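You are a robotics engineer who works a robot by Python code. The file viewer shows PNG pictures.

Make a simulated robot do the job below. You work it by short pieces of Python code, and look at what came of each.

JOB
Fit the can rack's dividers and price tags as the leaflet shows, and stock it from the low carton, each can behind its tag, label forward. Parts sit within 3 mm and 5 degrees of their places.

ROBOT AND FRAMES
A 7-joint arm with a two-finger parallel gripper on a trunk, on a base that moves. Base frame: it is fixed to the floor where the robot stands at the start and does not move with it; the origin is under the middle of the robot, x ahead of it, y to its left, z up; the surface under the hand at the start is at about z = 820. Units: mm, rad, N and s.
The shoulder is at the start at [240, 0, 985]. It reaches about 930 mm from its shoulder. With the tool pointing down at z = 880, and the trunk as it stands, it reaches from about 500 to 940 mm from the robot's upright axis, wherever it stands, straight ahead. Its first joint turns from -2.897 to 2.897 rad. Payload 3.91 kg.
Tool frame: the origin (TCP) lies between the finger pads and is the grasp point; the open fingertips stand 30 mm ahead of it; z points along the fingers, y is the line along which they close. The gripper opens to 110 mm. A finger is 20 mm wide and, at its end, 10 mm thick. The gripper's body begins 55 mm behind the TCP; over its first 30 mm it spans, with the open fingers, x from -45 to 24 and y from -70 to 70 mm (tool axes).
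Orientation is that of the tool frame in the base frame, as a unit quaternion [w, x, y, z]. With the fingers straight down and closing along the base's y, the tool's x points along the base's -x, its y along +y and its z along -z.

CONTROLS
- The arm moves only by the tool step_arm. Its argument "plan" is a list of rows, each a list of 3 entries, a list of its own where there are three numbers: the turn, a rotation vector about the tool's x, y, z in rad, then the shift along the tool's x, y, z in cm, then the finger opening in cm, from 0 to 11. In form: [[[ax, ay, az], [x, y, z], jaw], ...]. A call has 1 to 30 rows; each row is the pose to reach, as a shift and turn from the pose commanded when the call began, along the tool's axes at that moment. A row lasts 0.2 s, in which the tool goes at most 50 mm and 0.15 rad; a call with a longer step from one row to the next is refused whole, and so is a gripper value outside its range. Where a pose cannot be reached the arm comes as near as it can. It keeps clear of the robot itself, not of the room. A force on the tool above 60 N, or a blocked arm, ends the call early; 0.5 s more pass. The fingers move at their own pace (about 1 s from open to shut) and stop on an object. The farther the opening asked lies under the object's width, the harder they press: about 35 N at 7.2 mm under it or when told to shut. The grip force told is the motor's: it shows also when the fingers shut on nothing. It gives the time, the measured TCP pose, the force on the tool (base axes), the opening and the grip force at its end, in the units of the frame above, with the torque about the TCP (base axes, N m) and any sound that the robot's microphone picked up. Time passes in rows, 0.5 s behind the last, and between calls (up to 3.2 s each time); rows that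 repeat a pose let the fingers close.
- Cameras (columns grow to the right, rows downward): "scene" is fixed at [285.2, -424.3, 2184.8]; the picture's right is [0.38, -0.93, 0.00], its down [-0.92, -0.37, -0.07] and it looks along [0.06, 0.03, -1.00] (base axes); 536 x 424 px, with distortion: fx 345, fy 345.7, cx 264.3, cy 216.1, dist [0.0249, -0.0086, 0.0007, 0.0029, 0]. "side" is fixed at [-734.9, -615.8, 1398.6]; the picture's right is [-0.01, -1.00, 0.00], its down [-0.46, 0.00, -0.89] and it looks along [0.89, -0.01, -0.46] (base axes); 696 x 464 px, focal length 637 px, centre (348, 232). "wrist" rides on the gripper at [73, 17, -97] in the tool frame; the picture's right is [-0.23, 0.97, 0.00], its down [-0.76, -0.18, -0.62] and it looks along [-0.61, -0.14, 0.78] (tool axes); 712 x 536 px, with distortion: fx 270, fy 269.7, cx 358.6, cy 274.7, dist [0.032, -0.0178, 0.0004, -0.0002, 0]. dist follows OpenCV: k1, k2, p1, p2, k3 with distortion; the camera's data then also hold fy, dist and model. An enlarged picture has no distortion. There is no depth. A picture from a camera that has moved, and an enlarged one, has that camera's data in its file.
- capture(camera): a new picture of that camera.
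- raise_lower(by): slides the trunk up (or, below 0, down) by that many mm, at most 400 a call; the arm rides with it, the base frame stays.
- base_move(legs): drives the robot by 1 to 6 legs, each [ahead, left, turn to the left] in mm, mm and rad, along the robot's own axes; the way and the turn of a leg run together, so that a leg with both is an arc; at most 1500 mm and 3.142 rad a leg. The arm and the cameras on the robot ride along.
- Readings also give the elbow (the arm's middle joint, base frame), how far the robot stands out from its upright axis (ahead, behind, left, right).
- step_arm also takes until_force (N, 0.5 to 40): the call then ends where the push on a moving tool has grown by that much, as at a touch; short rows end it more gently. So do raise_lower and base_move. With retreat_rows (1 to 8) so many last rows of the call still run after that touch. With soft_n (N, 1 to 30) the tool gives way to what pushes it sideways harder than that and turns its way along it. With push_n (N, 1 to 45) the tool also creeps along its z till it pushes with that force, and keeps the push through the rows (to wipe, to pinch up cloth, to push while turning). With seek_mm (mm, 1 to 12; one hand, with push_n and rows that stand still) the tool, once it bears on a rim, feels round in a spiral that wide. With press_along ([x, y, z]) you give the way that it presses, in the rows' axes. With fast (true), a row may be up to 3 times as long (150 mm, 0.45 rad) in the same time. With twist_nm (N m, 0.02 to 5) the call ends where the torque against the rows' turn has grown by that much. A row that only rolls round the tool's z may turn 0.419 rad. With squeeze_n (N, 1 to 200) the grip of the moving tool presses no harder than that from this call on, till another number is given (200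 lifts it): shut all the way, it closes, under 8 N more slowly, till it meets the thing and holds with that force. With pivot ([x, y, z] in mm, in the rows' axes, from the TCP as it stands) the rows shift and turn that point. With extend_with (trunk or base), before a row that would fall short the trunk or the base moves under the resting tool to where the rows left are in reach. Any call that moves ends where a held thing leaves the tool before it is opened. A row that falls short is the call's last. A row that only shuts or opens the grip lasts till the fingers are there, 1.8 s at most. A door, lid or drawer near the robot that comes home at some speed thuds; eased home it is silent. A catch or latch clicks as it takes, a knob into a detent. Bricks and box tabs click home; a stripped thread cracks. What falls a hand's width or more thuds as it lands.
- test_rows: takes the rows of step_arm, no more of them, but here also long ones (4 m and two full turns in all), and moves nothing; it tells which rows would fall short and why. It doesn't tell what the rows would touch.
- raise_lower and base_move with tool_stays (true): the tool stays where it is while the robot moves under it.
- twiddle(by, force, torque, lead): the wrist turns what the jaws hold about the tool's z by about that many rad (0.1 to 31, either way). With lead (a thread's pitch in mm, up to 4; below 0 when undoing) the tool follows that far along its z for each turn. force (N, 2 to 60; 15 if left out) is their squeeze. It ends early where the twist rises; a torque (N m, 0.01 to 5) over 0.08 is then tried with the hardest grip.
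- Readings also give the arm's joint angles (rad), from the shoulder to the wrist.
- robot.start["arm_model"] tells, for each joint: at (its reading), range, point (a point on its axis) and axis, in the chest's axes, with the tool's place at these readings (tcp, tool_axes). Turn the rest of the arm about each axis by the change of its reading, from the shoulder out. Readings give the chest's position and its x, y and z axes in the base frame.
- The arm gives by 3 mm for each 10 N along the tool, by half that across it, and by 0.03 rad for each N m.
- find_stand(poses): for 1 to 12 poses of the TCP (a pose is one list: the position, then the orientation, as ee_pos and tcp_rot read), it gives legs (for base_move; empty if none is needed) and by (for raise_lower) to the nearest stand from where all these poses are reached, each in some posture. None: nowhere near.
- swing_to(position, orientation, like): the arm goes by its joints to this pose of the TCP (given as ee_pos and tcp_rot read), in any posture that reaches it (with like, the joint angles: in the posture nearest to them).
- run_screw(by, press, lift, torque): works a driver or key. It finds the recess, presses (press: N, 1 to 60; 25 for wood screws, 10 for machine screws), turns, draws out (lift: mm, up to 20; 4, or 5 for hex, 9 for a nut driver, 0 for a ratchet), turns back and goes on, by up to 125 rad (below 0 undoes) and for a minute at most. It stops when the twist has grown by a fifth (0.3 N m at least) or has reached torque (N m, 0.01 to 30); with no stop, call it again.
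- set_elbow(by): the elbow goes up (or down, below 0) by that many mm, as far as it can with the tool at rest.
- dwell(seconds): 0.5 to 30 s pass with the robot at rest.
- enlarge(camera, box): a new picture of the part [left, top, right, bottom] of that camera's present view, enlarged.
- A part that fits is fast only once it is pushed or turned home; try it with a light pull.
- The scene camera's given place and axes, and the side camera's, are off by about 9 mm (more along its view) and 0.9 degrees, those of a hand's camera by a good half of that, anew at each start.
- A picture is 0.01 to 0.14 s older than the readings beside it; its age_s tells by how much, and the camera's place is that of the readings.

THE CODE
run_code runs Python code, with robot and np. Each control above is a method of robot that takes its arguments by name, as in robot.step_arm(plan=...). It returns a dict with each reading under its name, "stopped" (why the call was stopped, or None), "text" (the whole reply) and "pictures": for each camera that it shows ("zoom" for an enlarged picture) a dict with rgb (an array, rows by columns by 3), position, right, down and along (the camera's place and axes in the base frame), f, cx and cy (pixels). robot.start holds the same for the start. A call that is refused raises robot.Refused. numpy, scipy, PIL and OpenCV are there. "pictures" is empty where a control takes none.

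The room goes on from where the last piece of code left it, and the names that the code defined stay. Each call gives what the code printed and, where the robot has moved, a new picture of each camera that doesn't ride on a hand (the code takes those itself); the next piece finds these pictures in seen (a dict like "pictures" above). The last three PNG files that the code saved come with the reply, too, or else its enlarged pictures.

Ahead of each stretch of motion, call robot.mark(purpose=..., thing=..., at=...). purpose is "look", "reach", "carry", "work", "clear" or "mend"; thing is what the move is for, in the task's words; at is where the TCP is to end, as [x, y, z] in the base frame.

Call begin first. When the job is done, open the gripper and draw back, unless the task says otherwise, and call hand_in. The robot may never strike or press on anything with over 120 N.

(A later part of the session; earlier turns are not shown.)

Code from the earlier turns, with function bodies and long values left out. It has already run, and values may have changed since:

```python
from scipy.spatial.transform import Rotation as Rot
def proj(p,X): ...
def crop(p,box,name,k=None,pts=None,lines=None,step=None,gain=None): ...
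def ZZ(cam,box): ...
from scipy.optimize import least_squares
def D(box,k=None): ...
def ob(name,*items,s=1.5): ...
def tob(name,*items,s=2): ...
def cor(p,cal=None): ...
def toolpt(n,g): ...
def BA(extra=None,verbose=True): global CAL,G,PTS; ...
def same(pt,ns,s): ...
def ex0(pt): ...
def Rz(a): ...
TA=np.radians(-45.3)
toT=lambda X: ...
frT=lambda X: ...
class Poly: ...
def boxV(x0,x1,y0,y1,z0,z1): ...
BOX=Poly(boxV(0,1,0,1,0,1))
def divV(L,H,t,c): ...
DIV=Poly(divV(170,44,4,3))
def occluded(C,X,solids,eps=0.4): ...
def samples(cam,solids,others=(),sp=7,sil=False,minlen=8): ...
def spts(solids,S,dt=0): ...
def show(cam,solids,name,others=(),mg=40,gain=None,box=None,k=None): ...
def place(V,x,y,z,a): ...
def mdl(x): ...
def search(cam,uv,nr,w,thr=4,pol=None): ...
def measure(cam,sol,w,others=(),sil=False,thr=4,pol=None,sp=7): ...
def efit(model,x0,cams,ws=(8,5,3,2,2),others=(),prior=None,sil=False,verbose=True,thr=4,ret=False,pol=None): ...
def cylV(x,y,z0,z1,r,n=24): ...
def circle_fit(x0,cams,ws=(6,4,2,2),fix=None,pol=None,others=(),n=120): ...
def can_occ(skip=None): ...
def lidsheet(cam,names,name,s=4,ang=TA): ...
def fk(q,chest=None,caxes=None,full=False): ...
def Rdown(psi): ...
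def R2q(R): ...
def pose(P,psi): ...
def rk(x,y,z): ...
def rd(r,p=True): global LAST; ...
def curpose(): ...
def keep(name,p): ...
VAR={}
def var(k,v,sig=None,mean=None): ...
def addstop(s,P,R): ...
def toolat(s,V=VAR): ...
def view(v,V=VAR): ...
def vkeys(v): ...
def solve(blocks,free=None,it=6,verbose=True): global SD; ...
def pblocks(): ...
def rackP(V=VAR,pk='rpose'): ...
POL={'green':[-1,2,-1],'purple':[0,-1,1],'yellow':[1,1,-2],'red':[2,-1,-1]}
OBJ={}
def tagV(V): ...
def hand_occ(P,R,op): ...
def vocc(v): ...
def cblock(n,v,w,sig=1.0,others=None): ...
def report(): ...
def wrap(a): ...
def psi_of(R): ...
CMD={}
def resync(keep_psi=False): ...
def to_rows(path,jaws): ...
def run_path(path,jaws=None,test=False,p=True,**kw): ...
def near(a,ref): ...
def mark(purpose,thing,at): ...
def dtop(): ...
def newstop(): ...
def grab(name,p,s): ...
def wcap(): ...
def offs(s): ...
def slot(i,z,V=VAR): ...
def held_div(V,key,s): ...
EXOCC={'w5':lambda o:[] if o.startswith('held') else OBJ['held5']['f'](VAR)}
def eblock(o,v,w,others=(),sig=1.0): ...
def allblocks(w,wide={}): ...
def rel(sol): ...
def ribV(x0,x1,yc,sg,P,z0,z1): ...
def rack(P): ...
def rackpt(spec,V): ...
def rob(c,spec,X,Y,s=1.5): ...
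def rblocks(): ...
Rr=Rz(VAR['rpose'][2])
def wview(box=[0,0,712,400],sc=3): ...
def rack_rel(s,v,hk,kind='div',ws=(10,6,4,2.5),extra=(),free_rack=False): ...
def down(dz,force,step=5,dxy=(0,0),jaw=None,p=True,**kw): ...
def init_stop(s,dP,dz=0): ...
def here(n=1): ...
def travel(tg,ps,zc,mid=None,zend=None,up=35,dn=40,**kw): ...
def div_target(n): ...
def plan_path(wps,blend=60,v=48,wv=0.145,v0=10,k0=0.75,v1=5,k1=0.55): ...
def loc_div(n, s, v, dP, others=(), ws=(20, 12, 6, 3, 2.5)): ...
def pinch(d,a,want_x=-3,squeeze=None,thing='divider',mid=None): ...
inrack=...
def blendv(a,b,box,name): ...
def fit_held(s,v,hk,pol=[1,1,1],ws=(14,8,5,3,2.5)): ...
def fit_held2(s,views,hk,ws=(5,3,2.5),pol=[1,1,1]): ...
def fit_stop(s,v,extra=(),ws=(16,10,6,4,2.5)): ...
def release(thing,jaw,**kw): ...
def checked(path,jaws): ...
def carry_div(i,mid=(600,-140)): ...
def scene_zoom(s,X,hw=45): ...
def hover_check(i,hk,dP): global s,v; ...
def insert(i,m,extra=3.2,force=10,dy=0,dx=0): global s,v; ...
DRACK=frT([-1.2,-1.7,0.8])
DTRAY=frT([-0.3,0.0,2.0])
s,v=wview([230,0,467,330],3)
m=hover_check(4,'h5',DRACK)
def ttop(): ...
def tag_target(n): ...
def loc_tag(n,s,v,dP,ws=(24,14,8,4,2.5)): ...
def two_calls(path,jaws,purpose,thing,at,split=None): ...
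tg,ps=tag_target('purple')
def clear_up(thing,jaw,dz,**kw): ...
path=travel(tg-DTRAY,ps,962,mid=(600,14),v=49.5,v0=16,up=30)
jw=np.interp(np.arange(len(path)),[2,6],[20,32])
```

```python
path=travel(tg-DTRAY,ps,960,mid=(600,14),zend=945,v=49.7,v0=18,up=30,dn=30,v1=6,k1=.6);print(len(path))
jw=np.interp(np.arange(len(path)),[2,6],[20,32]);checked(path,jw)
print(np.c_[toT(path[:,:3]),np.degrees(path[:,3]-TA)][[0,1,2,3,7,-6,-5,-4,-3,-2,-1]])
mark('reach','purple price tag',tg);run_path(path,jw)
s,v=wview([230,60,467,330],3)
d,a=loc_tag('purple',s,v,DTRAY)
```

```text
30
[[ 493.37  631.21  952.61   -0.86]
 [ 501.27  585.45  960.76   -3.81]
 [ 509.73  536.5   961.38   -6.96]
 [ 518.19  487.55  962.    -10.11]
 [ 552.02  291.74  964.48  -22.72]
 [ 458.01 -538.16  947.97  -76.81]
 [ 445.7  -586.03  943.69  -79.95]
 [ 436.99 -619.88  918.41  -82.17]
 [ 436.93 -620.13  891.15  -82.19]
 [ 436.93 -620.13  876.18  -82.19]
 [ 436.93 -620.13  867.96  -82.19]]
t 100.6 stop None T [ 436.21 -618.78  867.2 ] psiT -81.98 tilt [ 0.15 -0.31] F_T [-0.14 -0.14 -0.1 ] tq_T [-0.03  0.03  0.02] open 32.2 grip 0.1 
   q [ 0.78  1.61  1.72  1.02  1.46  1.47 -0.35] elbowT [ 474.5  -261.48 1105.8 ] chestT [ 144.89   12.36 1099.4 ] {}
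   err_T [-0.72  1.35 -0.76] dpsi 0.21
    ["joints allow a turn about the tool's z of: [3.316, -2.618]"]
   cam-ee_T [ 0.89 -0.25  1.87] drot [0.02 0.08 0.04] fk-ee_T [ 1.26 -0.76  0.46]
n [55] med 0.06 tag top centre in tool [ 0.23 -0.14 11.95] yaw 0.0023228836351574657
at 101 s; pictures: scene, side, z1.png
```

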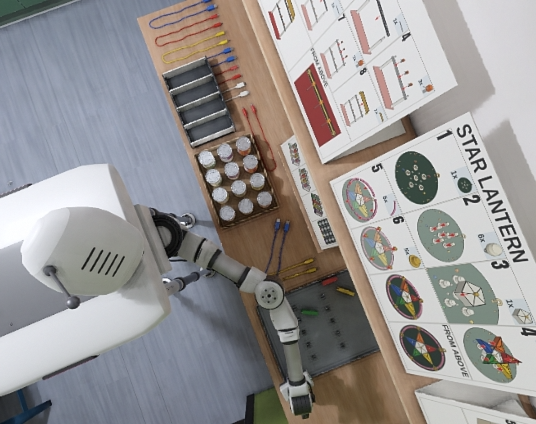

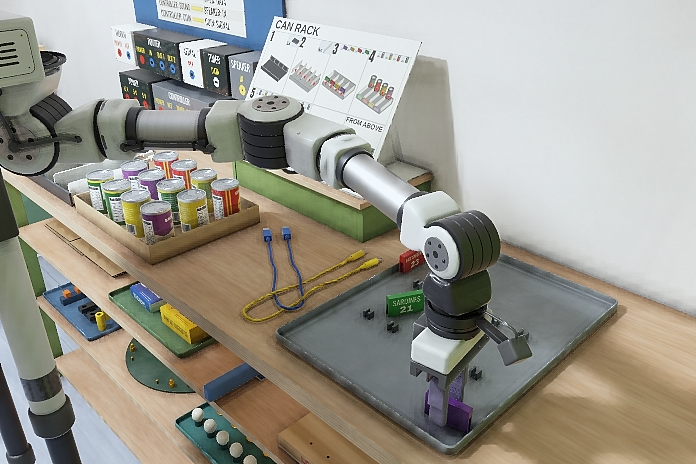

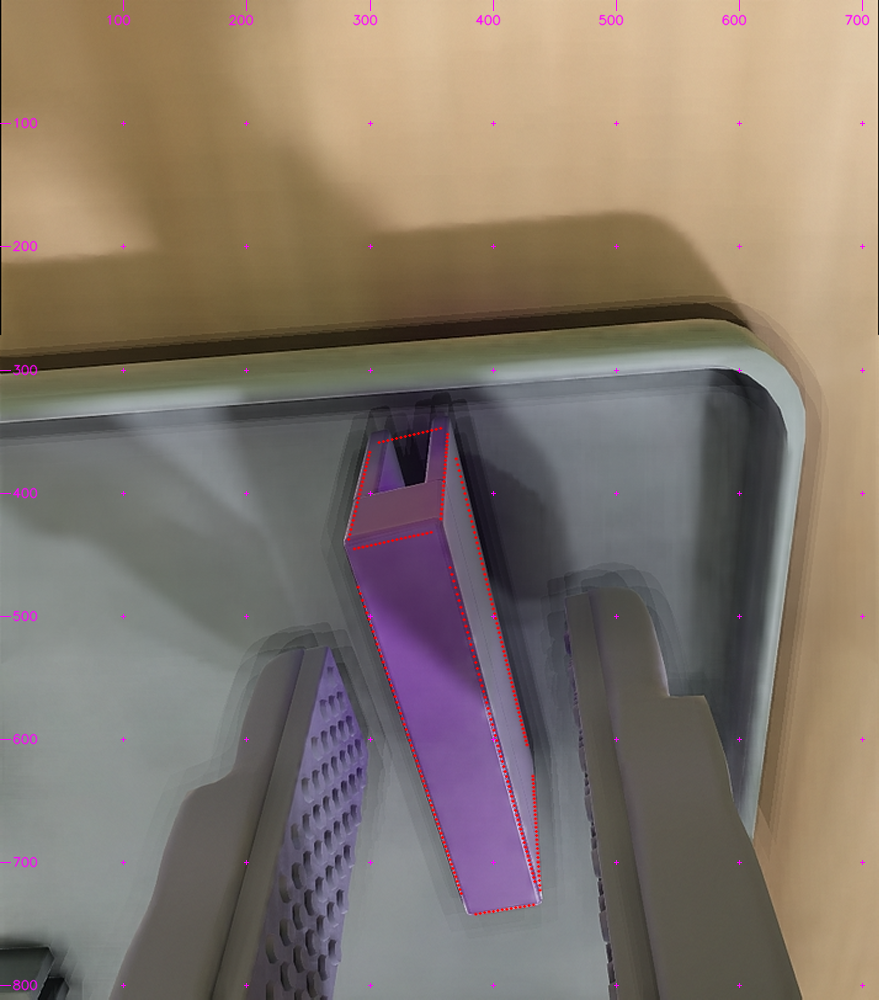

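```python
c=view(v);crop(c,[260,320,400,470],'z1.png',gain=.7);crop(c,[350,690,460,760],'z2.png');print(c['rgb'].shape)
```

```text
(812, 714, 3)
at 101 s; pictures: z1.png, z2.png
```

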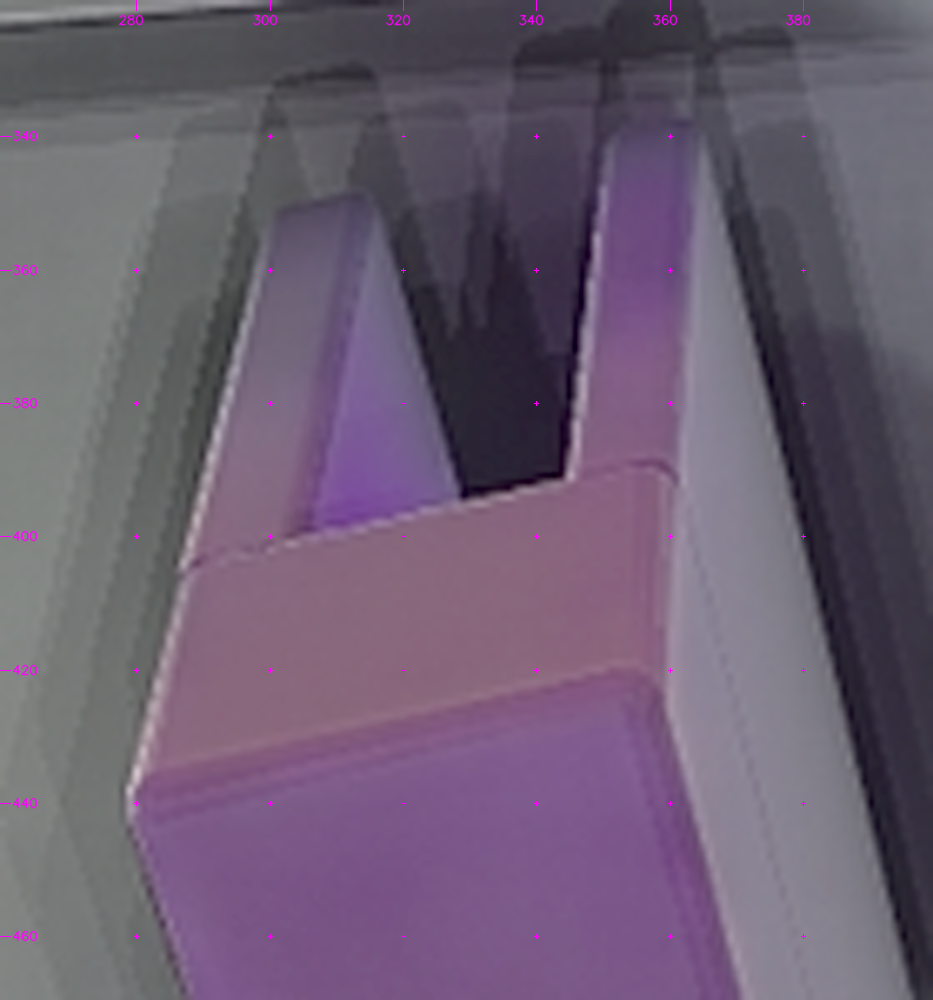

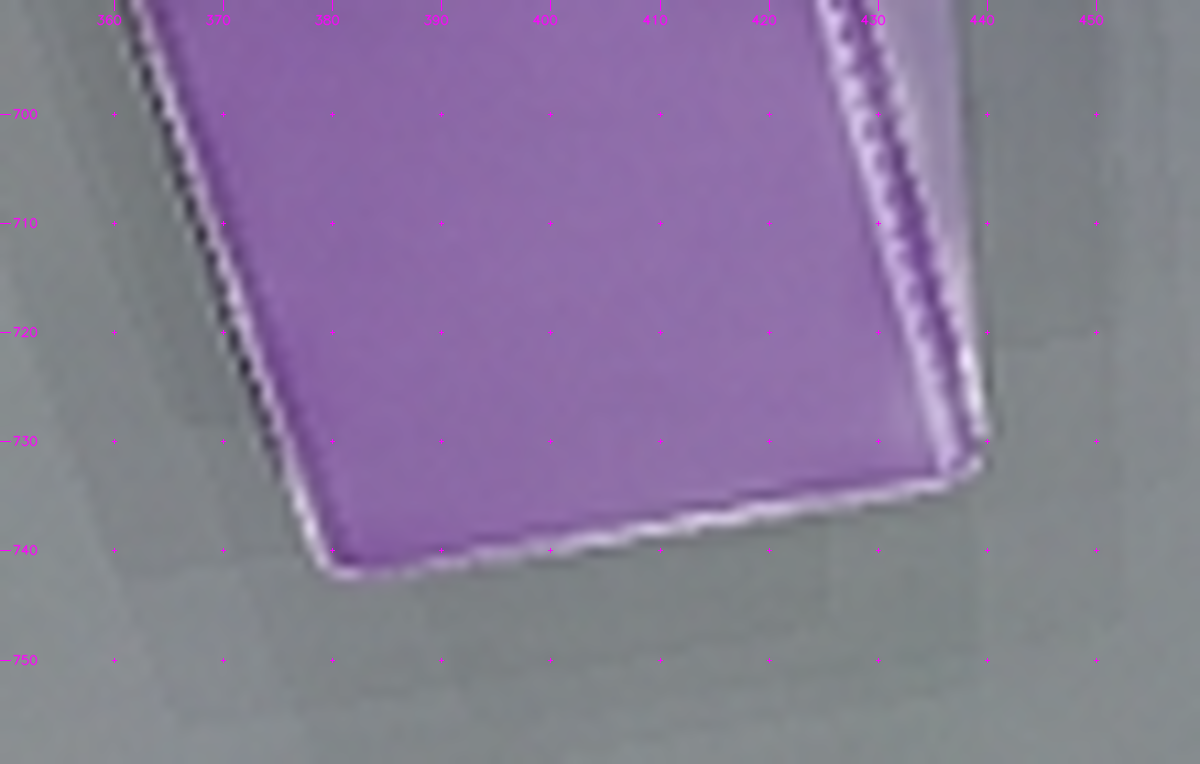

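```python
P,R=toolat(s);ct=dict(c,position=R.T@(c['position']-P),right=R.T@c['right'],down=R.T@c['down'],along=R.T@c['along'])
def tagpts(x):
    px,py,pz,yaw,L,t,H,ya,yb,hs,pit=x
    Q=np.array([[L/2,-t/2,0],[L/2,t/2,0],[-L/2,-t/2,0],[-L/2,t/2,0],[L/2,ya,hs],[L/2,yb,hs],[L/2,-t/2,H],[L/2,ya,H],[L/2,yb,H],[L/2,t/2,H]])
    return Q@Rot.from_rotvec([0,pit,yaw]).as_matrix().T+[px,py,pz]
uv=np.array([[278.3,439],[359,420],[378.5,743],[440.5,733],[305,399.6],[344.6,391.3],[300.5,351],[315.5,348],[350.3,339.3],[364.5,336.5]])
x0=np.array([0,0,11,0,59.4,10.85,33.15,-3,3,11.5,0]);sg=np.array([3,3,3,.02,.3,.2,.3,1,1,1,.005])
so=least_squares(lambda x:np.r_[(proj(ct,tagpts(x))-uv).ravel()/.7,(x-x0)/sg],x0);print(so.x,so.fun[:20]*.7)
```

```text
[ 2.49  0.5   9.62  0.   59.28 11.04 33.31 -2.83  3.08 11.49  0.  ] [ 0.2  -1.02 -0.2   0.72  0.54 -0.16 -0.31  0.24 -0.13  0.22 -0.01 -0.25 -0.57  0.31  0.12 -0.3   0.04  0.43  0.35 -0.1 ]
at 101 s; pictures: none, as the robot has not moved
```

```python
r=pinch([2.5,0.45,0],0,want_x=0,squeeze=28,thing='purple price tag',mid=22)
assert 8<r['opening']<12
LANE={'purple':0,'yellow':1,'red':2,'green':3}
def rkp(x,y,z):
    P=rackP();return np.array([P['x'],P['y'],0])+Rz(P['a'])@[x,y,z]
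PITCH=74.5
def tag_place(n,z): P=rackP();return rkp(-(P['Li']+P['tw'])/2,(LANE[n]-1.5)*PITCH,z)
def tag_psi(n): return VAR['rpose'][2]+(np.pi/2 if n in('purple','yellow') else -np.pi/2)
DRACK=frT([-1.4,-1.0,0.8])
def carry_tag(n,hz,mid=(625,30)):
    hov=tag_place(n,rackP()['zr']+9+33.2+hz)-DRACK
    path=travel(hov,tag_psi(n),972,mid=mid,up=45,dn=30,v1=6,k1=.6,v=49,v0=7,k0=.7);print(len(path))
    T_=toT(path[:,:3]);print('min radius',np.hypot(T_[:,0]-244,T_[:,1]-14).min());checked(path,0)
    mark('carry',n+' price tag',tag_place(n,865.2+hz));run_path(path,0)
carry_tag('purple',9.6)
s,v=wview([120,0,600,360],4)
DIVS=[inrack(j) for j in range(5)]
init_stop(s,DRACK);c=view(v)
show(c,OBJ['rack']['f'](VAR)+DIVS,'z1.png',vocc(v),box=[0,0,3000,3000],gain=.75);
```

```text
t 101.8 stop None T [ 436.64 -621.18  867.2 ] psiT -81.98 tilt [ 0.15 -0.31] F_T [ 0.43 -0.85  0.9 ] tq_T [-0.01 -0.02 -0.01] open 10.5 grip 24.9 
   q [ 0.79  1.6   1.72  1.    1.46  1.47 -0.34] elbowT [ 474.58 -263.53 1107.2 ] chestT [ 144.82   12.28 1099.4 ] {}
   err_T [-0.18  1.49 -0.76] dpsi 0.21
    ["joints allow a turn about the tool's z of: [3.316, -2.618]"]
29
min radius 327.37785858157025
Traceback (most recent call last):
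  File "code66", line 16, in <module>
    carry_tag('purple',9.6)
    ~~~~~~~~~^^^^^^^^^^^^^^
  File "code66", line 14, in carry_tag
    T_=toT(path[:,:3]);print('min radius',np.hypot(T_[:,0]-244,T_[:,1]-14).min());checked(path,0)
                                                                                  ~~~~~~~^^^^^^^^
  File "code51", line 7, in checked
    assert 'every row is in reach' in t['text'],t['text']
           ^^^^^^^^^^^^^^^^^^^^^^^^^^^^^^^^^^^^
AssertionError: would fall short: row 25, 26, 27, 28, 29 (row 25: the arm would meet the robot's body; short by 48.0 mm and 0.122 rad; the last pose is in reach with the trunk moved by -50.0 mm; with extend_with the robot looks for a place from which the rows are in reach)
at 102 s; pictures: scene, side
```

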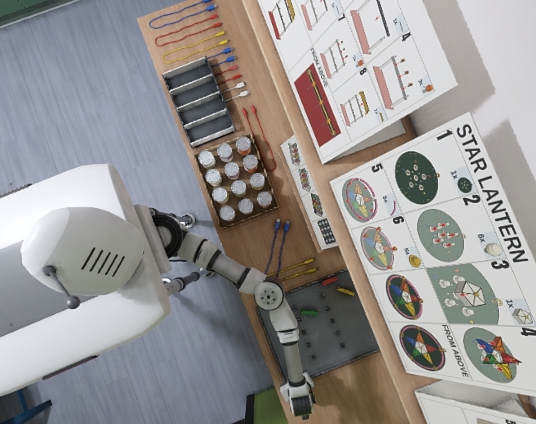

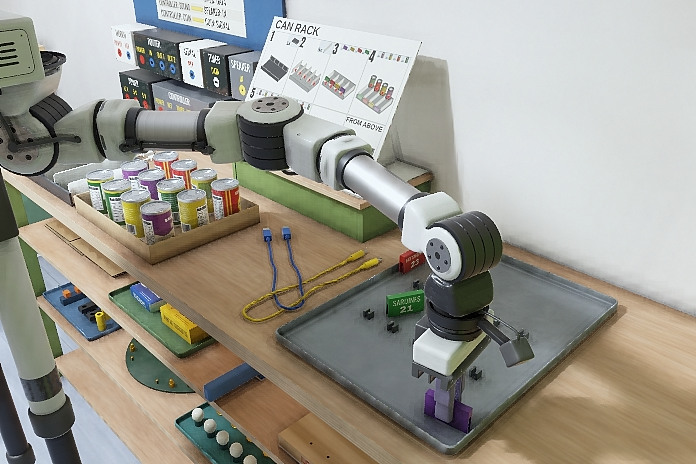

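```python
def base_state():
    ax=np.array(LAST['chest axes']);hd=np.arctan2(ax[0][1],ax[0][0]);return np.array(LAST['chest position'])*[1,1,0]-Rz(hd)@[140.4,0,0],hd
def leg_to(c1,th):
    c0,hd=base_state();d=Rz(-th/2)@Rz(-hd)@(c1-c0)*((th/2)/np.sin(th/2) if abs(th)>1e-6 else 1);return [float(d[0]),float(d[1]),float(th)]
c0,hd0=base_state();print(toT(c0),np.degrees(hd0-TA))
th=np.radians(22);c1=frT([10,-70,0])
post=tag_place('purple',966)-DRACK;pre=c0+Rz(-th)@(post-c1);print(toT(pre),leg_to(c1,th))
p0=CMD['P'];ps0=CMD['psi'];ps1=tag_psi('purple')-th
path=plan_path([(np.r_[p0[:2],970],ps0),(frT([590,-60,976]),ps0+.62*(ps1-ps0)),(pre,ps1)],blend=[(45,60),240],v=49,v0=7,k0=.7,v1=10,k1=.7);print(len(path))
T_=toT(path[:,:3]);print('min radius',np.hypot(T_[:,0]-244,T_[:,1]-14).min());checked(path,0)
mark('carry','purple price tag',tag_place('purple',874.8));run_path(path,0)
def ride(legs,c1,th):
    c0,hd0=base_state();P0_,R0_=curpose();r=rd(robot.base_move(legs=legs));c1_,hd1=base_state()
    dth=wrap(hd1-hd0);print('centre',toT(c1_),'turn',np.degrees(dth),r['stopped'])
    Pn=c1_+Rz(dth)@(CMD['P']-c0);CMD['P']=Pn;CMD['psi']+=dth;print('cmd',toT(Pn),'ee-cmd',toT(np.array(r['ee_pos'])-Pn));return r
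ride([leg_to(c1,th)],c1,th)
s,v=wview([60,0,650,360],3)
DIVS=[inrack(j) for j in range(5)]
init_stop(s,DRACK);c=view(v)
show(c,OBJ['rack']['f'](VAR)+DIVS,'z1.png',vocc(v),box=[0,0,3000,3000],gain=.75);
```

```text
[ 4.43 10.89  0.  ] 0.5673945689329623
[532.79 287.87 965.2 ] [-10.831149597806997, -80.86355362079281, 0.3839724354387525]
24
min radius 321.81319515084164
t 107.0 stop None T [532.15 289.1  965.2 ] psiT 68.26 tilt [-0.09 -0.14] F_T [ 0.14 -0.42 -0.3 ] tq_T [-0.03  0.01  0.  ] open 10.5 grip 25.2 
   q [-1.85  1.77  1.48  2.15  1.35  1.53 -1.49] elbowT [ 176.66  360.49 1177.2 ] chestT [ 143.83   13.13 1100.7 ] {}
   err_T [-0.65  1.22  0.  ] dpsi 0.15
    ["joints allow a turn about the tool's z of: [4.538, -1.396]"]
t 108.7 stop None T [393.75 385.96 964.7 ] psiT 90.58 tilt [-0.15  0.06] F_T [-0.5   0.21  0.1 ] tq_T [0.01 0.02 0.  ] open 10.5 grip 24.7 
   q [-1.85  1.77  1.48  2.15  1.35  1.53 -1.49] elbowT [  36.38  318.53 1176.1 ] chestT [ 139.95  -14.97 1099.3 ] {}
centre [ 10.61 -69.59   0.  ] turn 22.33406377699864 None
cmd [395.33 386.98 965.2 ] ee-cmd [-1.57 -1.02 -0.5 ]
   cam-ee_T [1.47 0.04 1.09] drot [ 0.01  0.11 -0.04] fk-ee_T [ 1.01  0.59 -1.45]
at 109 s; pictures: scene, side, z1.png
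```

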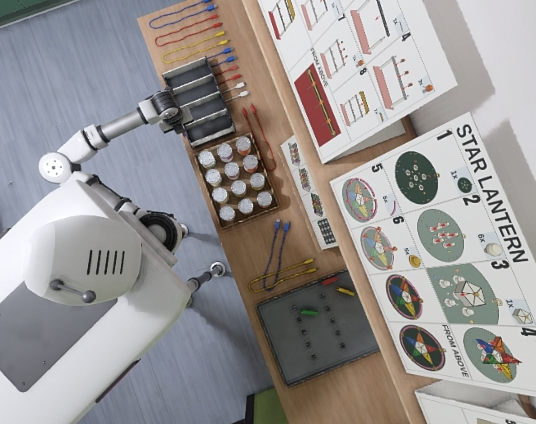

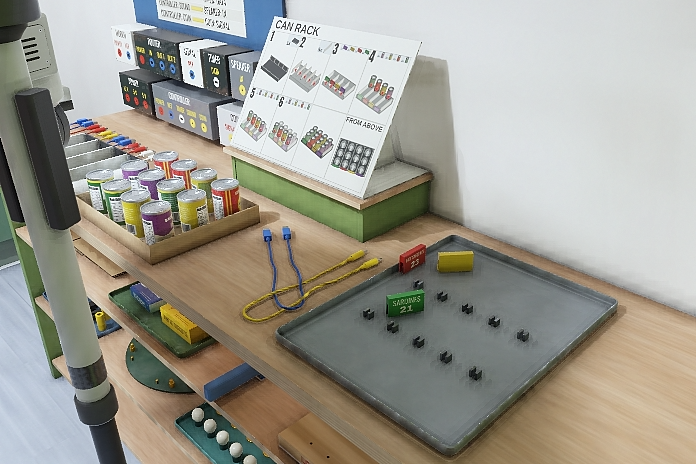

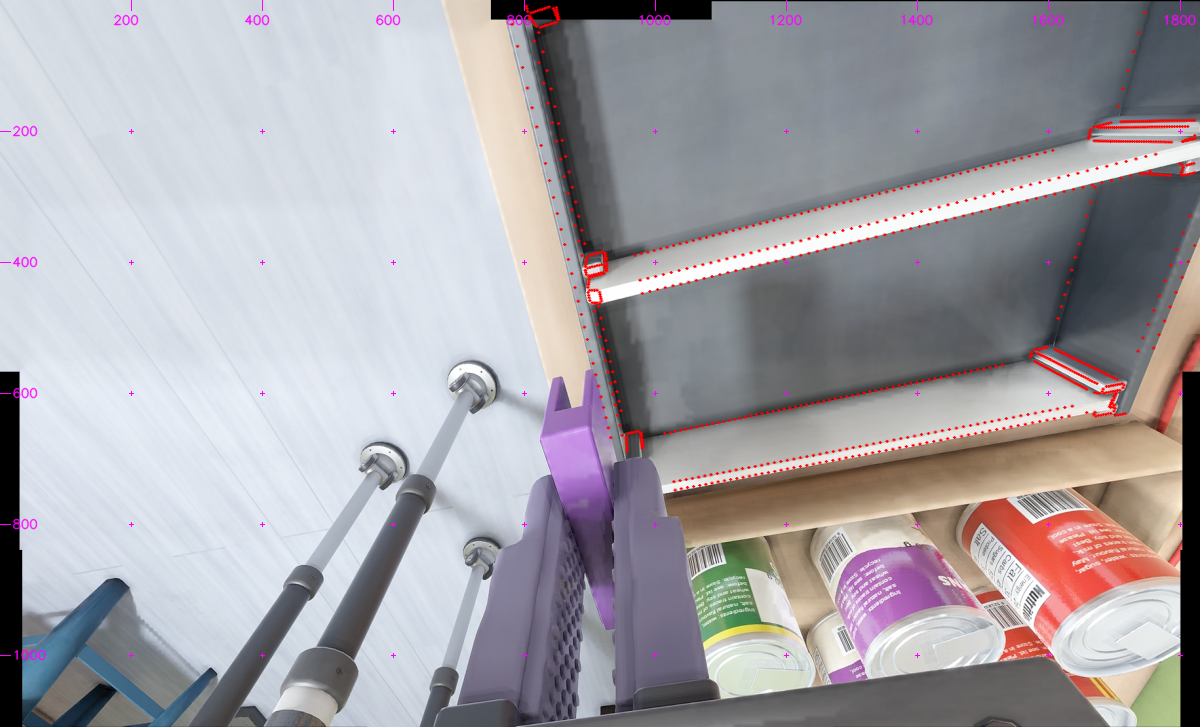

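```python
TL,TT,TH,TS,TB=59.3,10.9,33.2,6.0,11.5
def tag3(): return [boxV(-TL/2,TL/2,-TT/2,TT/2,0,TB),boxV(-TL/2,TL/2,-TT/2,-TS/2,TB,TH),boxV(-TL/2,TL/2,TS/2,TT/2,TB,TH)]
def held_tag(V,key,s):
    h=V[key];P,R=toolat(s,V);Rh=Rot.from_rotvec(h[3:]).as_matrix();return [(BOX,(B@Rh.T+h[:3])@R.T+P) for B in tag3()]
OBJ['divs']=dict(keys=['rpose'],f=lambda V:[(DIV,place(divV(*V['ddim']),*rkp(0,(j-2)*PITCH,0)[:2],rackP(V)['zf'],V['rpose'][2])) for j in range(5)],sil=True,pol=[1,1,1],nmax=100)
VAR['rdim'][0]=74.55
PLACED=[]
def fit_tag(s,v,hk,ws=(8,5,3,2.5)):
    OBJ['held'+s]=dict(keys=[hk,'s_'+s],f=lambda V:held_tag(V,hk,s),sil=False,pol=None,nmax=200)
    EXOCC[v]=lambda o:[]
    for w in ws: solve([eblock('held'+s,v,w,(),1.0)],free=[hk],it=3,verbose=False)
    print('held',VAR[hk][:3],np.degrees(VAR[hk][3:]))
def fit_stop2(s,v,extra=(),ws=(12,8,5,3,2.5)):
    EXOCC[v]=lambda o:[] if o.startswith('held') else list(extra)+PLACED+(OBJ['divs']['f'](VAR) if o=='rack' else OBJ['rack']['f'](VAR))
    for w in ws: solve([b for b in[eblock('rack',v,w,can_occ(),1.5),eblock('divs',v,w,can_occ(),2.5)] if b],free=['s_'+s],it=3,verbose=False)
    print('true-cmd',toT(toolat(s)[0]-CMD['P']),'rot',np.degrees(VAR['s_'+s][:3]),'sd',SD['s_'+s][3:])
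def tag_rel(s,hk,n):
    h=VAR[hk];P,R=toolat(s);Rh=Rot.from_rotvec(h[3:]).as_matrix()
    Q=(np.array([[TL/2,0,TH],[-TL/2,0,TH]])@Rh.T+h[:3])@R.T+P;Q=(Q-tag_place(n,rackP()['zr']))@Rz(VAR['rpose'][2])
    Q=Q[np.argsort(Q[:,1])];print('slot mouth ends, relative to the wall top centre',Q[0],Q[1]);return Q
var('t1',[0,0.07,9.6,0,0,0],[1.5,.3,2,.01,.02,.01])
fit_tag(s,v,'t1');fit_stop2(s,v,OBJ['held'+s]['f'](VAR));Q=tag_rel(s,'t1','purple')
c=view(v);show(c,OBJ['rack']['f'](VAR)+DIVS+OBJ['held'+s]['f'](VAR),'z1.png',vocc(v),box=[750,330,1150,800],gain=.75);
```

```text
held [-0.12  0.15  8.9 ] [0.07 0.49 0.41]
true-cmd [-0.45 -1.28 -1.62] rot [ 0.01  0.01 -0.22] sd [0.2  0.19 0.26]
slot mouth ends, relative to the wall top centre [  0.28 -27.47  67.46] [ 0.45 31.83 68.04]
at 109 s; pictures: z1.png
```

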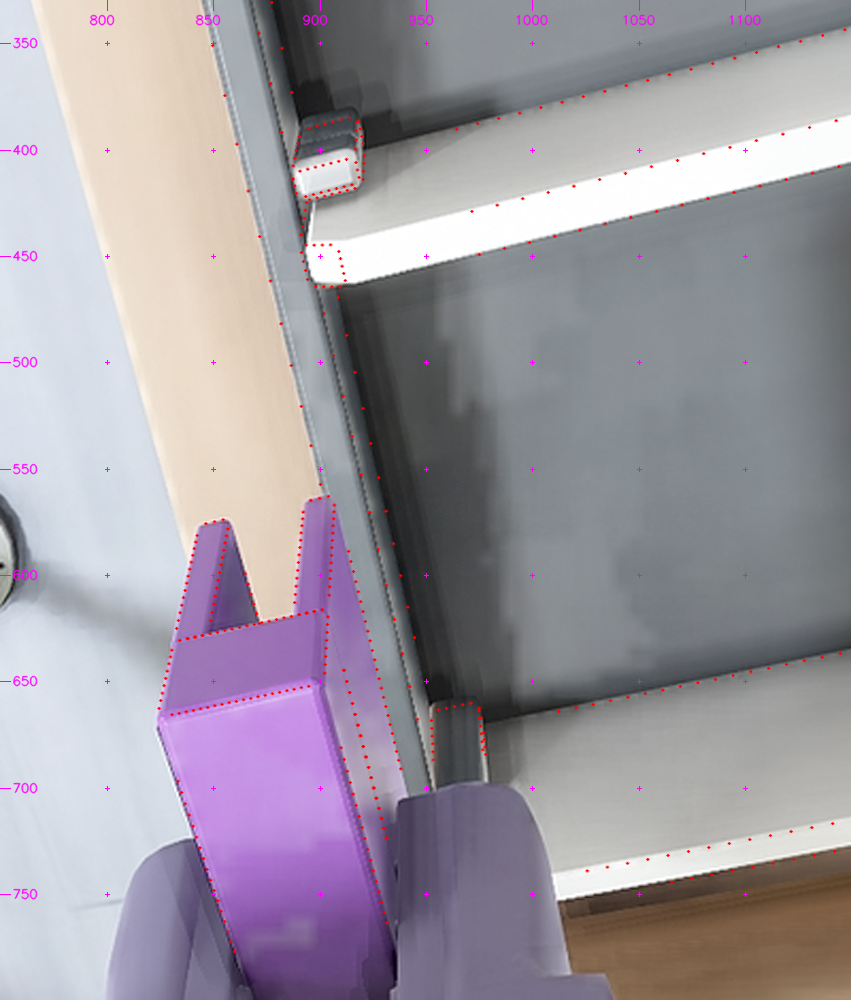

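```python
def tag_corr(Q): return -Q[:,0].mean(),-Q[:,1].mean(),(Q[1,0]-Q[0,0])/TL
ex,ey,da=tag_corr(Q);dP=toolat(s)[0]-CMD['P']
p1=CMD['P']+Rr@[ex,ey,-(Q[:,2].mean()-3.5)];ps=CMD['psi']+da*1.0
path=plan_path([(p1+[0,0,45],ps),(p1,ps)],blend=15,v=24,v0=10,v1=4);checked(path,0)
mark('carry','purple price tag',tag_place('purple',874.5));run_path(path,0)
def tag_check(n,hk,dP,ws=(10,6,4,2.5),box=[140,0,615,340]):
    global s,v
    s,v=wview(box,4);init_stop(s,dP)
    fit_tag(s,v,hk);fit_stop2(s,v,OBJ['held'+s]['f'](VAR),ws=ws);Q=tag_rel(s,hk,n)
    c=view(v);u=proj(c,toolat(s)[0]+toolat(s)[1]@[30,0,35])[0];bx=[u[0]-150,u[1]-260,u[0]+170,u[1]+200]
    show(c,OBJ['rack']['f'](VAR)+OBJ['divs']['f'](VAR)+OBJ['held'+s]['f'](VAR),'z1.png',vocc(v),box=bx,gain=.75);crop(c,[u[0]-80,u[1]-110,u[0]+90,u[1]+60],'z2.png',gain=.75);return Q
Q=tag_check('purple','t1',dP)
```

```text
t 110.2 stop None T [395.53 384.62 898.8 ] psiT 90.58 tilt [-0.15  0.06] F_T [ 0.07 -0.07 -1.  ] tq_T [0.01 0.04 0.01] open 10.5 grip 24.5 
   q [-1.83  1.7   1.63  2.18  1.5   1.45 -1.52] elbowT [  39.3   327.04 1145.2 ] chestT [ 139.81  -15.39 1099.4 ] {}
   err_T [ 0.56 -0.18 -2.15] dpsi -0.01
    ["joints allow a turn about the tool's z of: [4.538, -1.396]"]
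   cam-ee_T [-0.48 -0.37  2.7 ] drot [-0.01  0.02 -0.06] fk-ee_T [-0.21  0.21 -0.27]
held [-0.14  0.15  9.  ] [0.11 0.45 0.33]
true-cmd [ 0.11 -0.95 -1.86] rot [ 0.01 -0.03 -0.01] sd [0.11 0.07 0.2 ]
slot mouth ends, relative to the wall top centre [  0.61 -29.35   2.89] [ 0.47 29.95  3.45]
at 110 s; pictures: scene, side, z1.png, z2.png
```

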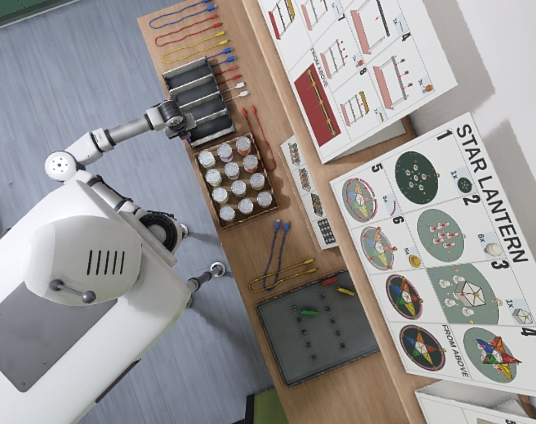

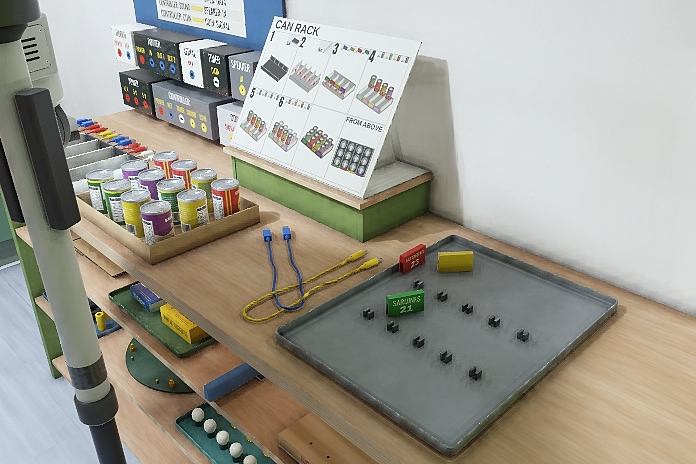

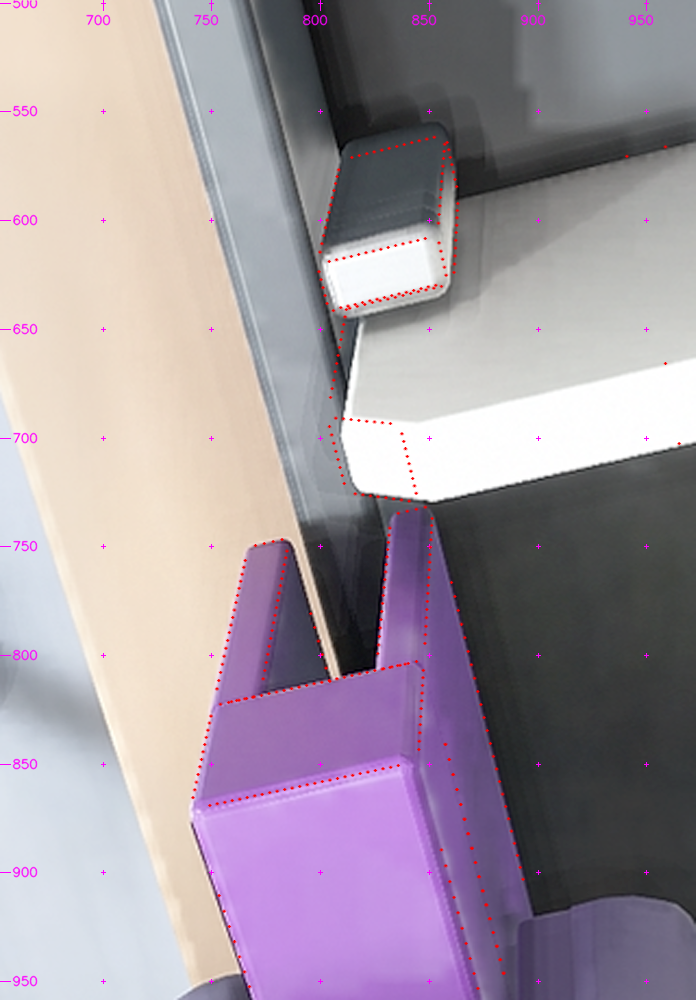

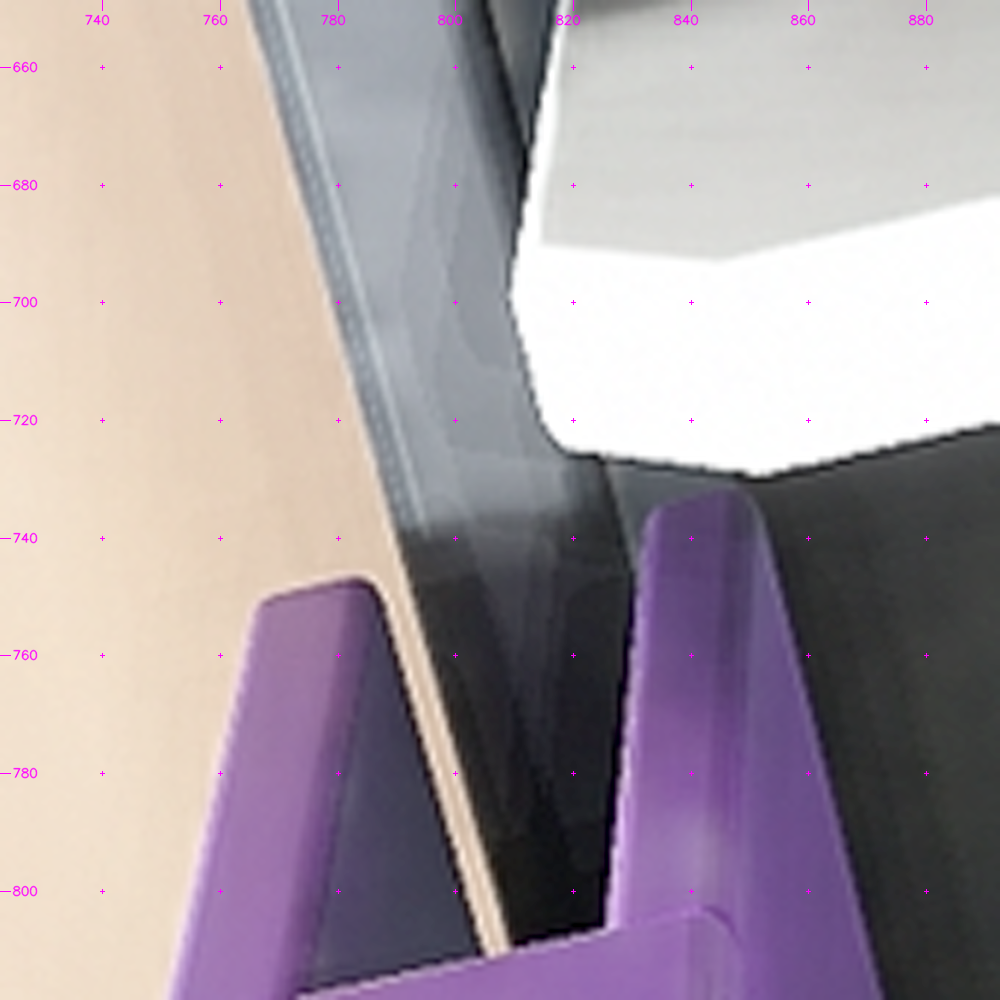

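```python
def tag_insert(n,Q,hk,ex=None,extra=2.6,force=8):
    global s,v
    e=tag_corr(Q);ex=e[0] if ex is None else ex;dP=toolat(s)[0]-CMD['P'];h=Q[:,2].mean();dz=h+(TH-TB)+extra
    zs=np.r_[np.linspace(0,h-1.5,max(2,int(np.ceil((h-1.5)/4))+1))[1:],np.linspace(h-1.5,dz,7)[1:]]
    path=np.array([np.r_[CMD['P']+Rr@[ex,e[1],-z],CMD['psi']+0.7*e[2]] for z in zs]);checked(path,0)
    mark('work',n+' price tag',tag_place(n,874.5));r=run_path(path,0,until_force=force)
    Q=tag_check(n,hk,dP+[0,0,0 if r['stopped'] else extra]);print('seated would be',-(TH-TB));return r,Q
r,Q=tag_insert('purple',Q,'t1',ex=-0.42)
```

```text
t 112.4 stop stopped in row 7: the force on the tool changed by as much as was asked; the commanded pose now lies on the row's line, as far along as the tool got T [394.25 384.47 875.9 ] psiT 90.48 tilt [-0.17 -0.19] F_T [0.06 1.91 1.2 ] tq_T [-0.09  0.02  0.01] open 10.5 grip 24.9 
   q [-1.83  1.68  1.68  2.18  1.54  1.42 -1.52] elbowT [  39.08  329.51 1134.2 ] chestT [ 139.74  -15.32 1099.3 ] {'heard': 'snap'}
    ["joints allow a turn about the tool's z of: [4.538, -1.396]", 'heard: snap', "stopped in row 7: the force on the tool changed by as much as was asked; the commanded pose now lies on the row's line, as far along as the tool got"]
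   cam-ee_T [-1.06 -0.44 -0.35] drot [-0.01  0.04  0.13] fk-ee_T [-0.03  0.52 -1.05]
held [-0.91 -0.38 10.91] [-0.47  0.64  0.35]
true-cmd [ 0.13 -0.43 -0.88] rot [ 0.08 -0.08  0.04] sd [0.09 0.05 0.17]
slot mouth ends, relative to the wall top centre [ -0.28 -29.94 -23.1 ] [ -0.35  29.36 -22.52]
seated would be -21.700000000000003
at 112 s; pictures: scene, side, z1.png, z2.png
```

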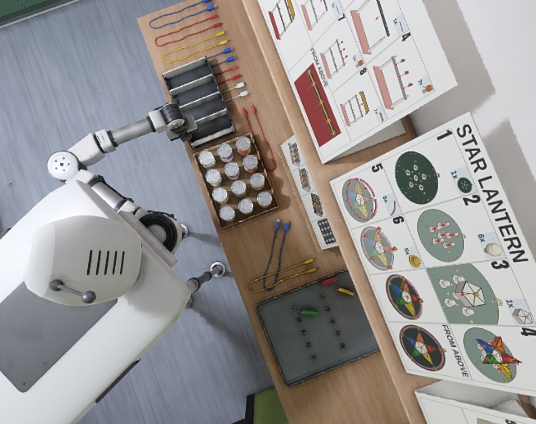

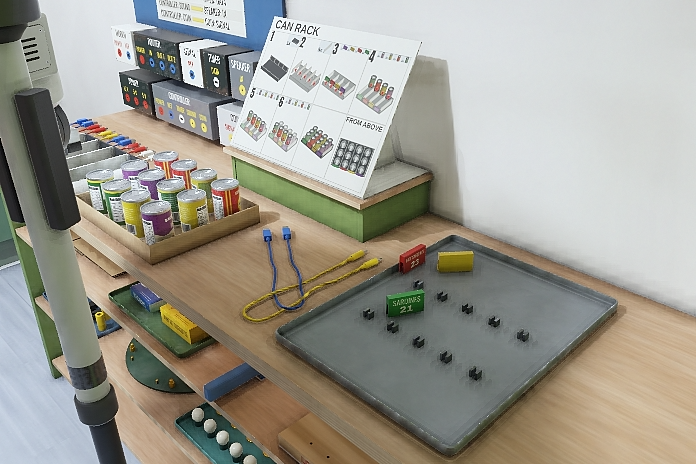

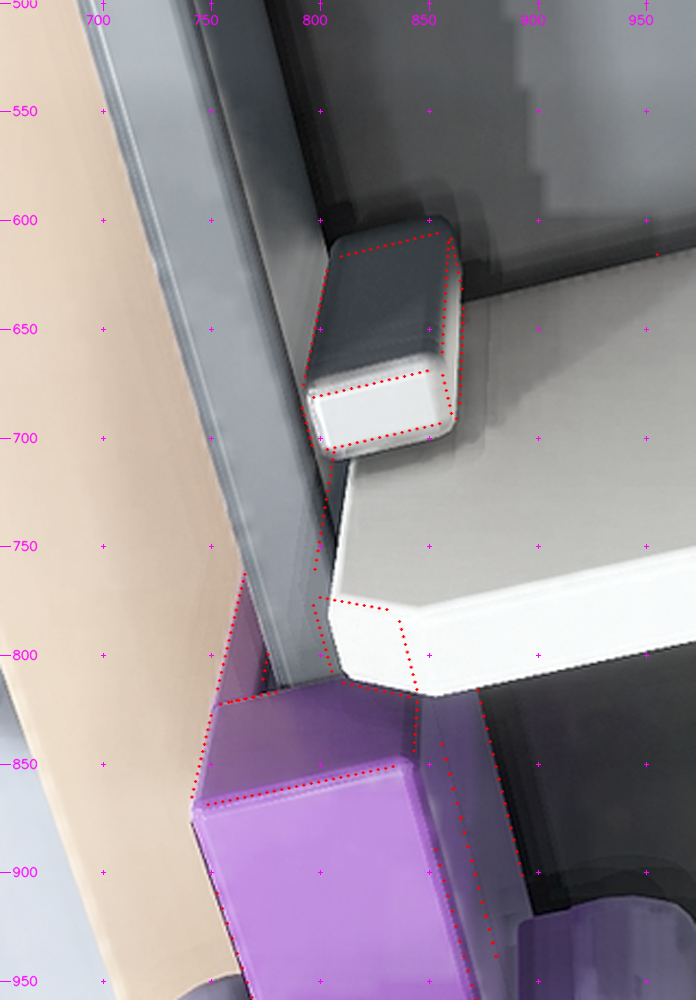

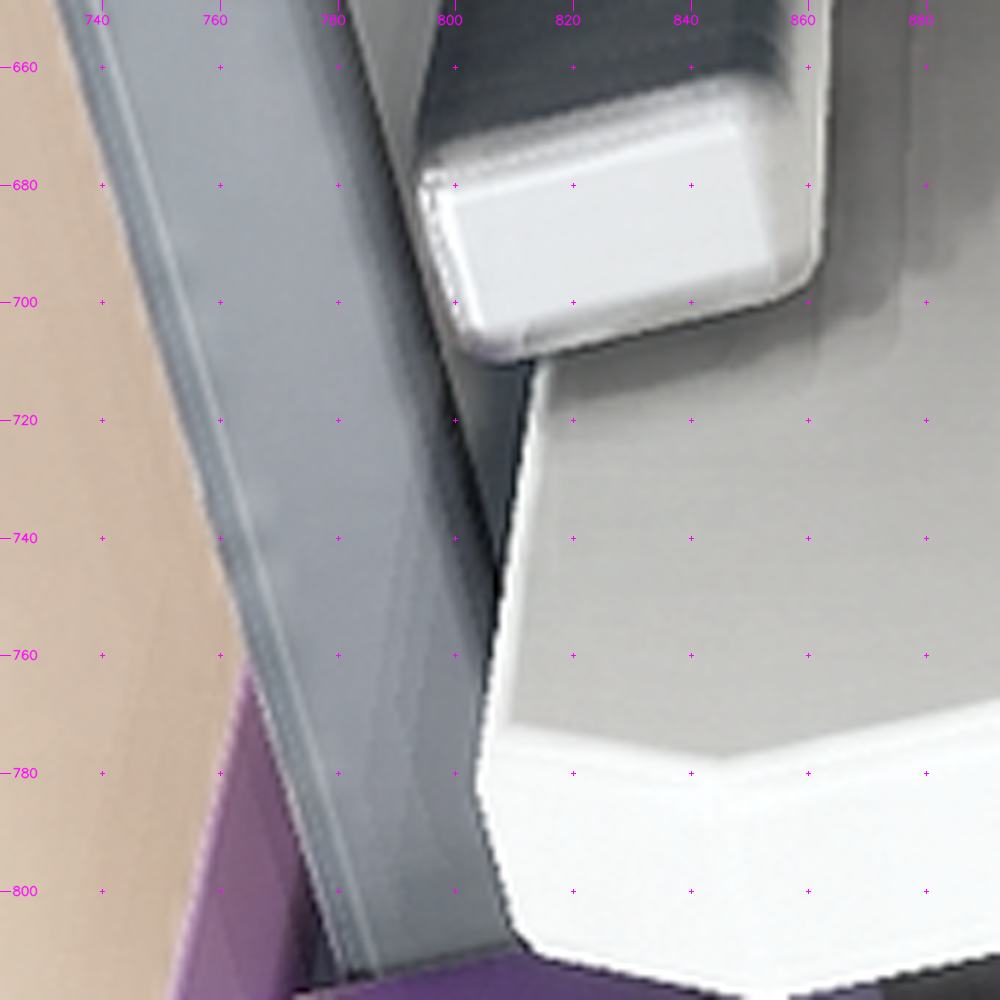

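```python
CMD['P']=toolat(s)[0]-frT([0.1,-0.9,-1.5])   # commanded pose after the stop, from the wrist fit
def pull(thing,dz=2.5):
    mark('work',thing,CMD['P']+[0,0,dz])
    path=np.array([np.r_[CMD['P']+[0,0,z],CMD['psi']] for z in(dz/2,dz,dz,dz)]);return run_path(path,0)
r=pull('purple price tag')
```

```text
t 113.2 stop None T [392.56 384.32 879.2 ] psiT 90.58 tilt [-0.11 -0.04] F_T [ 1.13  1.   -0.8 ] tq_T [-0.01 -0.01  0.01] open 10.5 grip 24.7 
   q [-1.83  1.68  1.68  2.18  1.54  1.42 -1.52] elbowT [  37.59  330.   1136.6 ] chestT [ 139.88  -15.32 1099.4 ] {'mean force': [0.85, 0.66, -0.61], 'heard': 'pop'}
   err_T [-1.73 -0.62  0.18] dpsi -0.01
    ['mean force: [0.85, 0.66, -0.61]', "joints allow a turn about the tool's z of: [4.538, -1.396]", 'heard: pop']
at 113 s; pictures: scene, side
```

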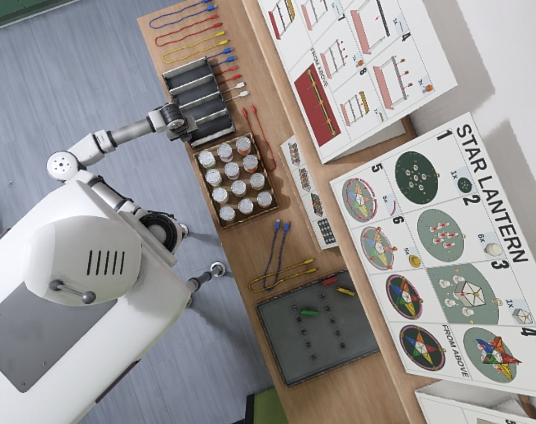

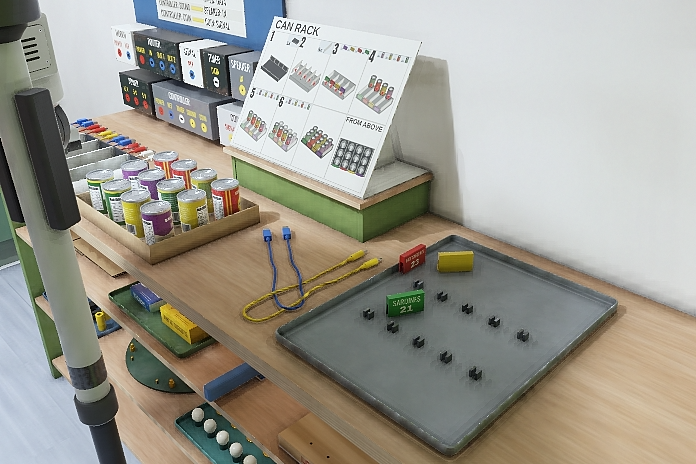

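```python
mark('mend','purple price tag',tag_place('purple',899.5))
path=plan_path([(CMD['P']+[0,0,22],CMD['psi'])],v=10,v0=6,v1=5);run_path(path,0)
VAR['t1'][:]=[-0.14,0.15,9.0,0,0.008,0.006]
Q=tag_check('purple','t1',frT([0.1,-0.9,-1.5]))
```

```text
t 114.2 stop None T [395.11 383.91 897.8 ] psiT 90.58 tilt [-0.11 -0.04] F_T [-0.78  0.07  0.3 ] tq_T [0.01 0.02 0.02] open 10.5 grip 24.4 
   q [-1.84  1.71  1.63  2.18  1.49  1.44 -1.51] elbowT [  38.23  329.08 1147.  ] chestT [ 139.81  -15.39 1099.4 ] {}
   err_T [ 0.82 -1.04 -3.22] dpsi -0.01
    ["joints allow a turn about the tool's z of: [4.363, -1.396]"]
   cam-ee_T [0.42 0.   3.2 ] drot [-0.07 -0.07 -0.15] fk-ee_T [-0.93  0.37 -0.17]
held [-0.13  0.14  9.01] [0.07 0.39 0.36]
true-cmd [ 0.49 -1.89 -2.81] rot [ 0.03 -0.08 -0.07] sd [0.11 0.08 0.21]
slot mouth ends, relative to the wall top centre [  0.27 -30.2    2.05] [ 0.21 29.09  2.49]
at 114 s; pictures: scene, side, z1.png, z2.png
```

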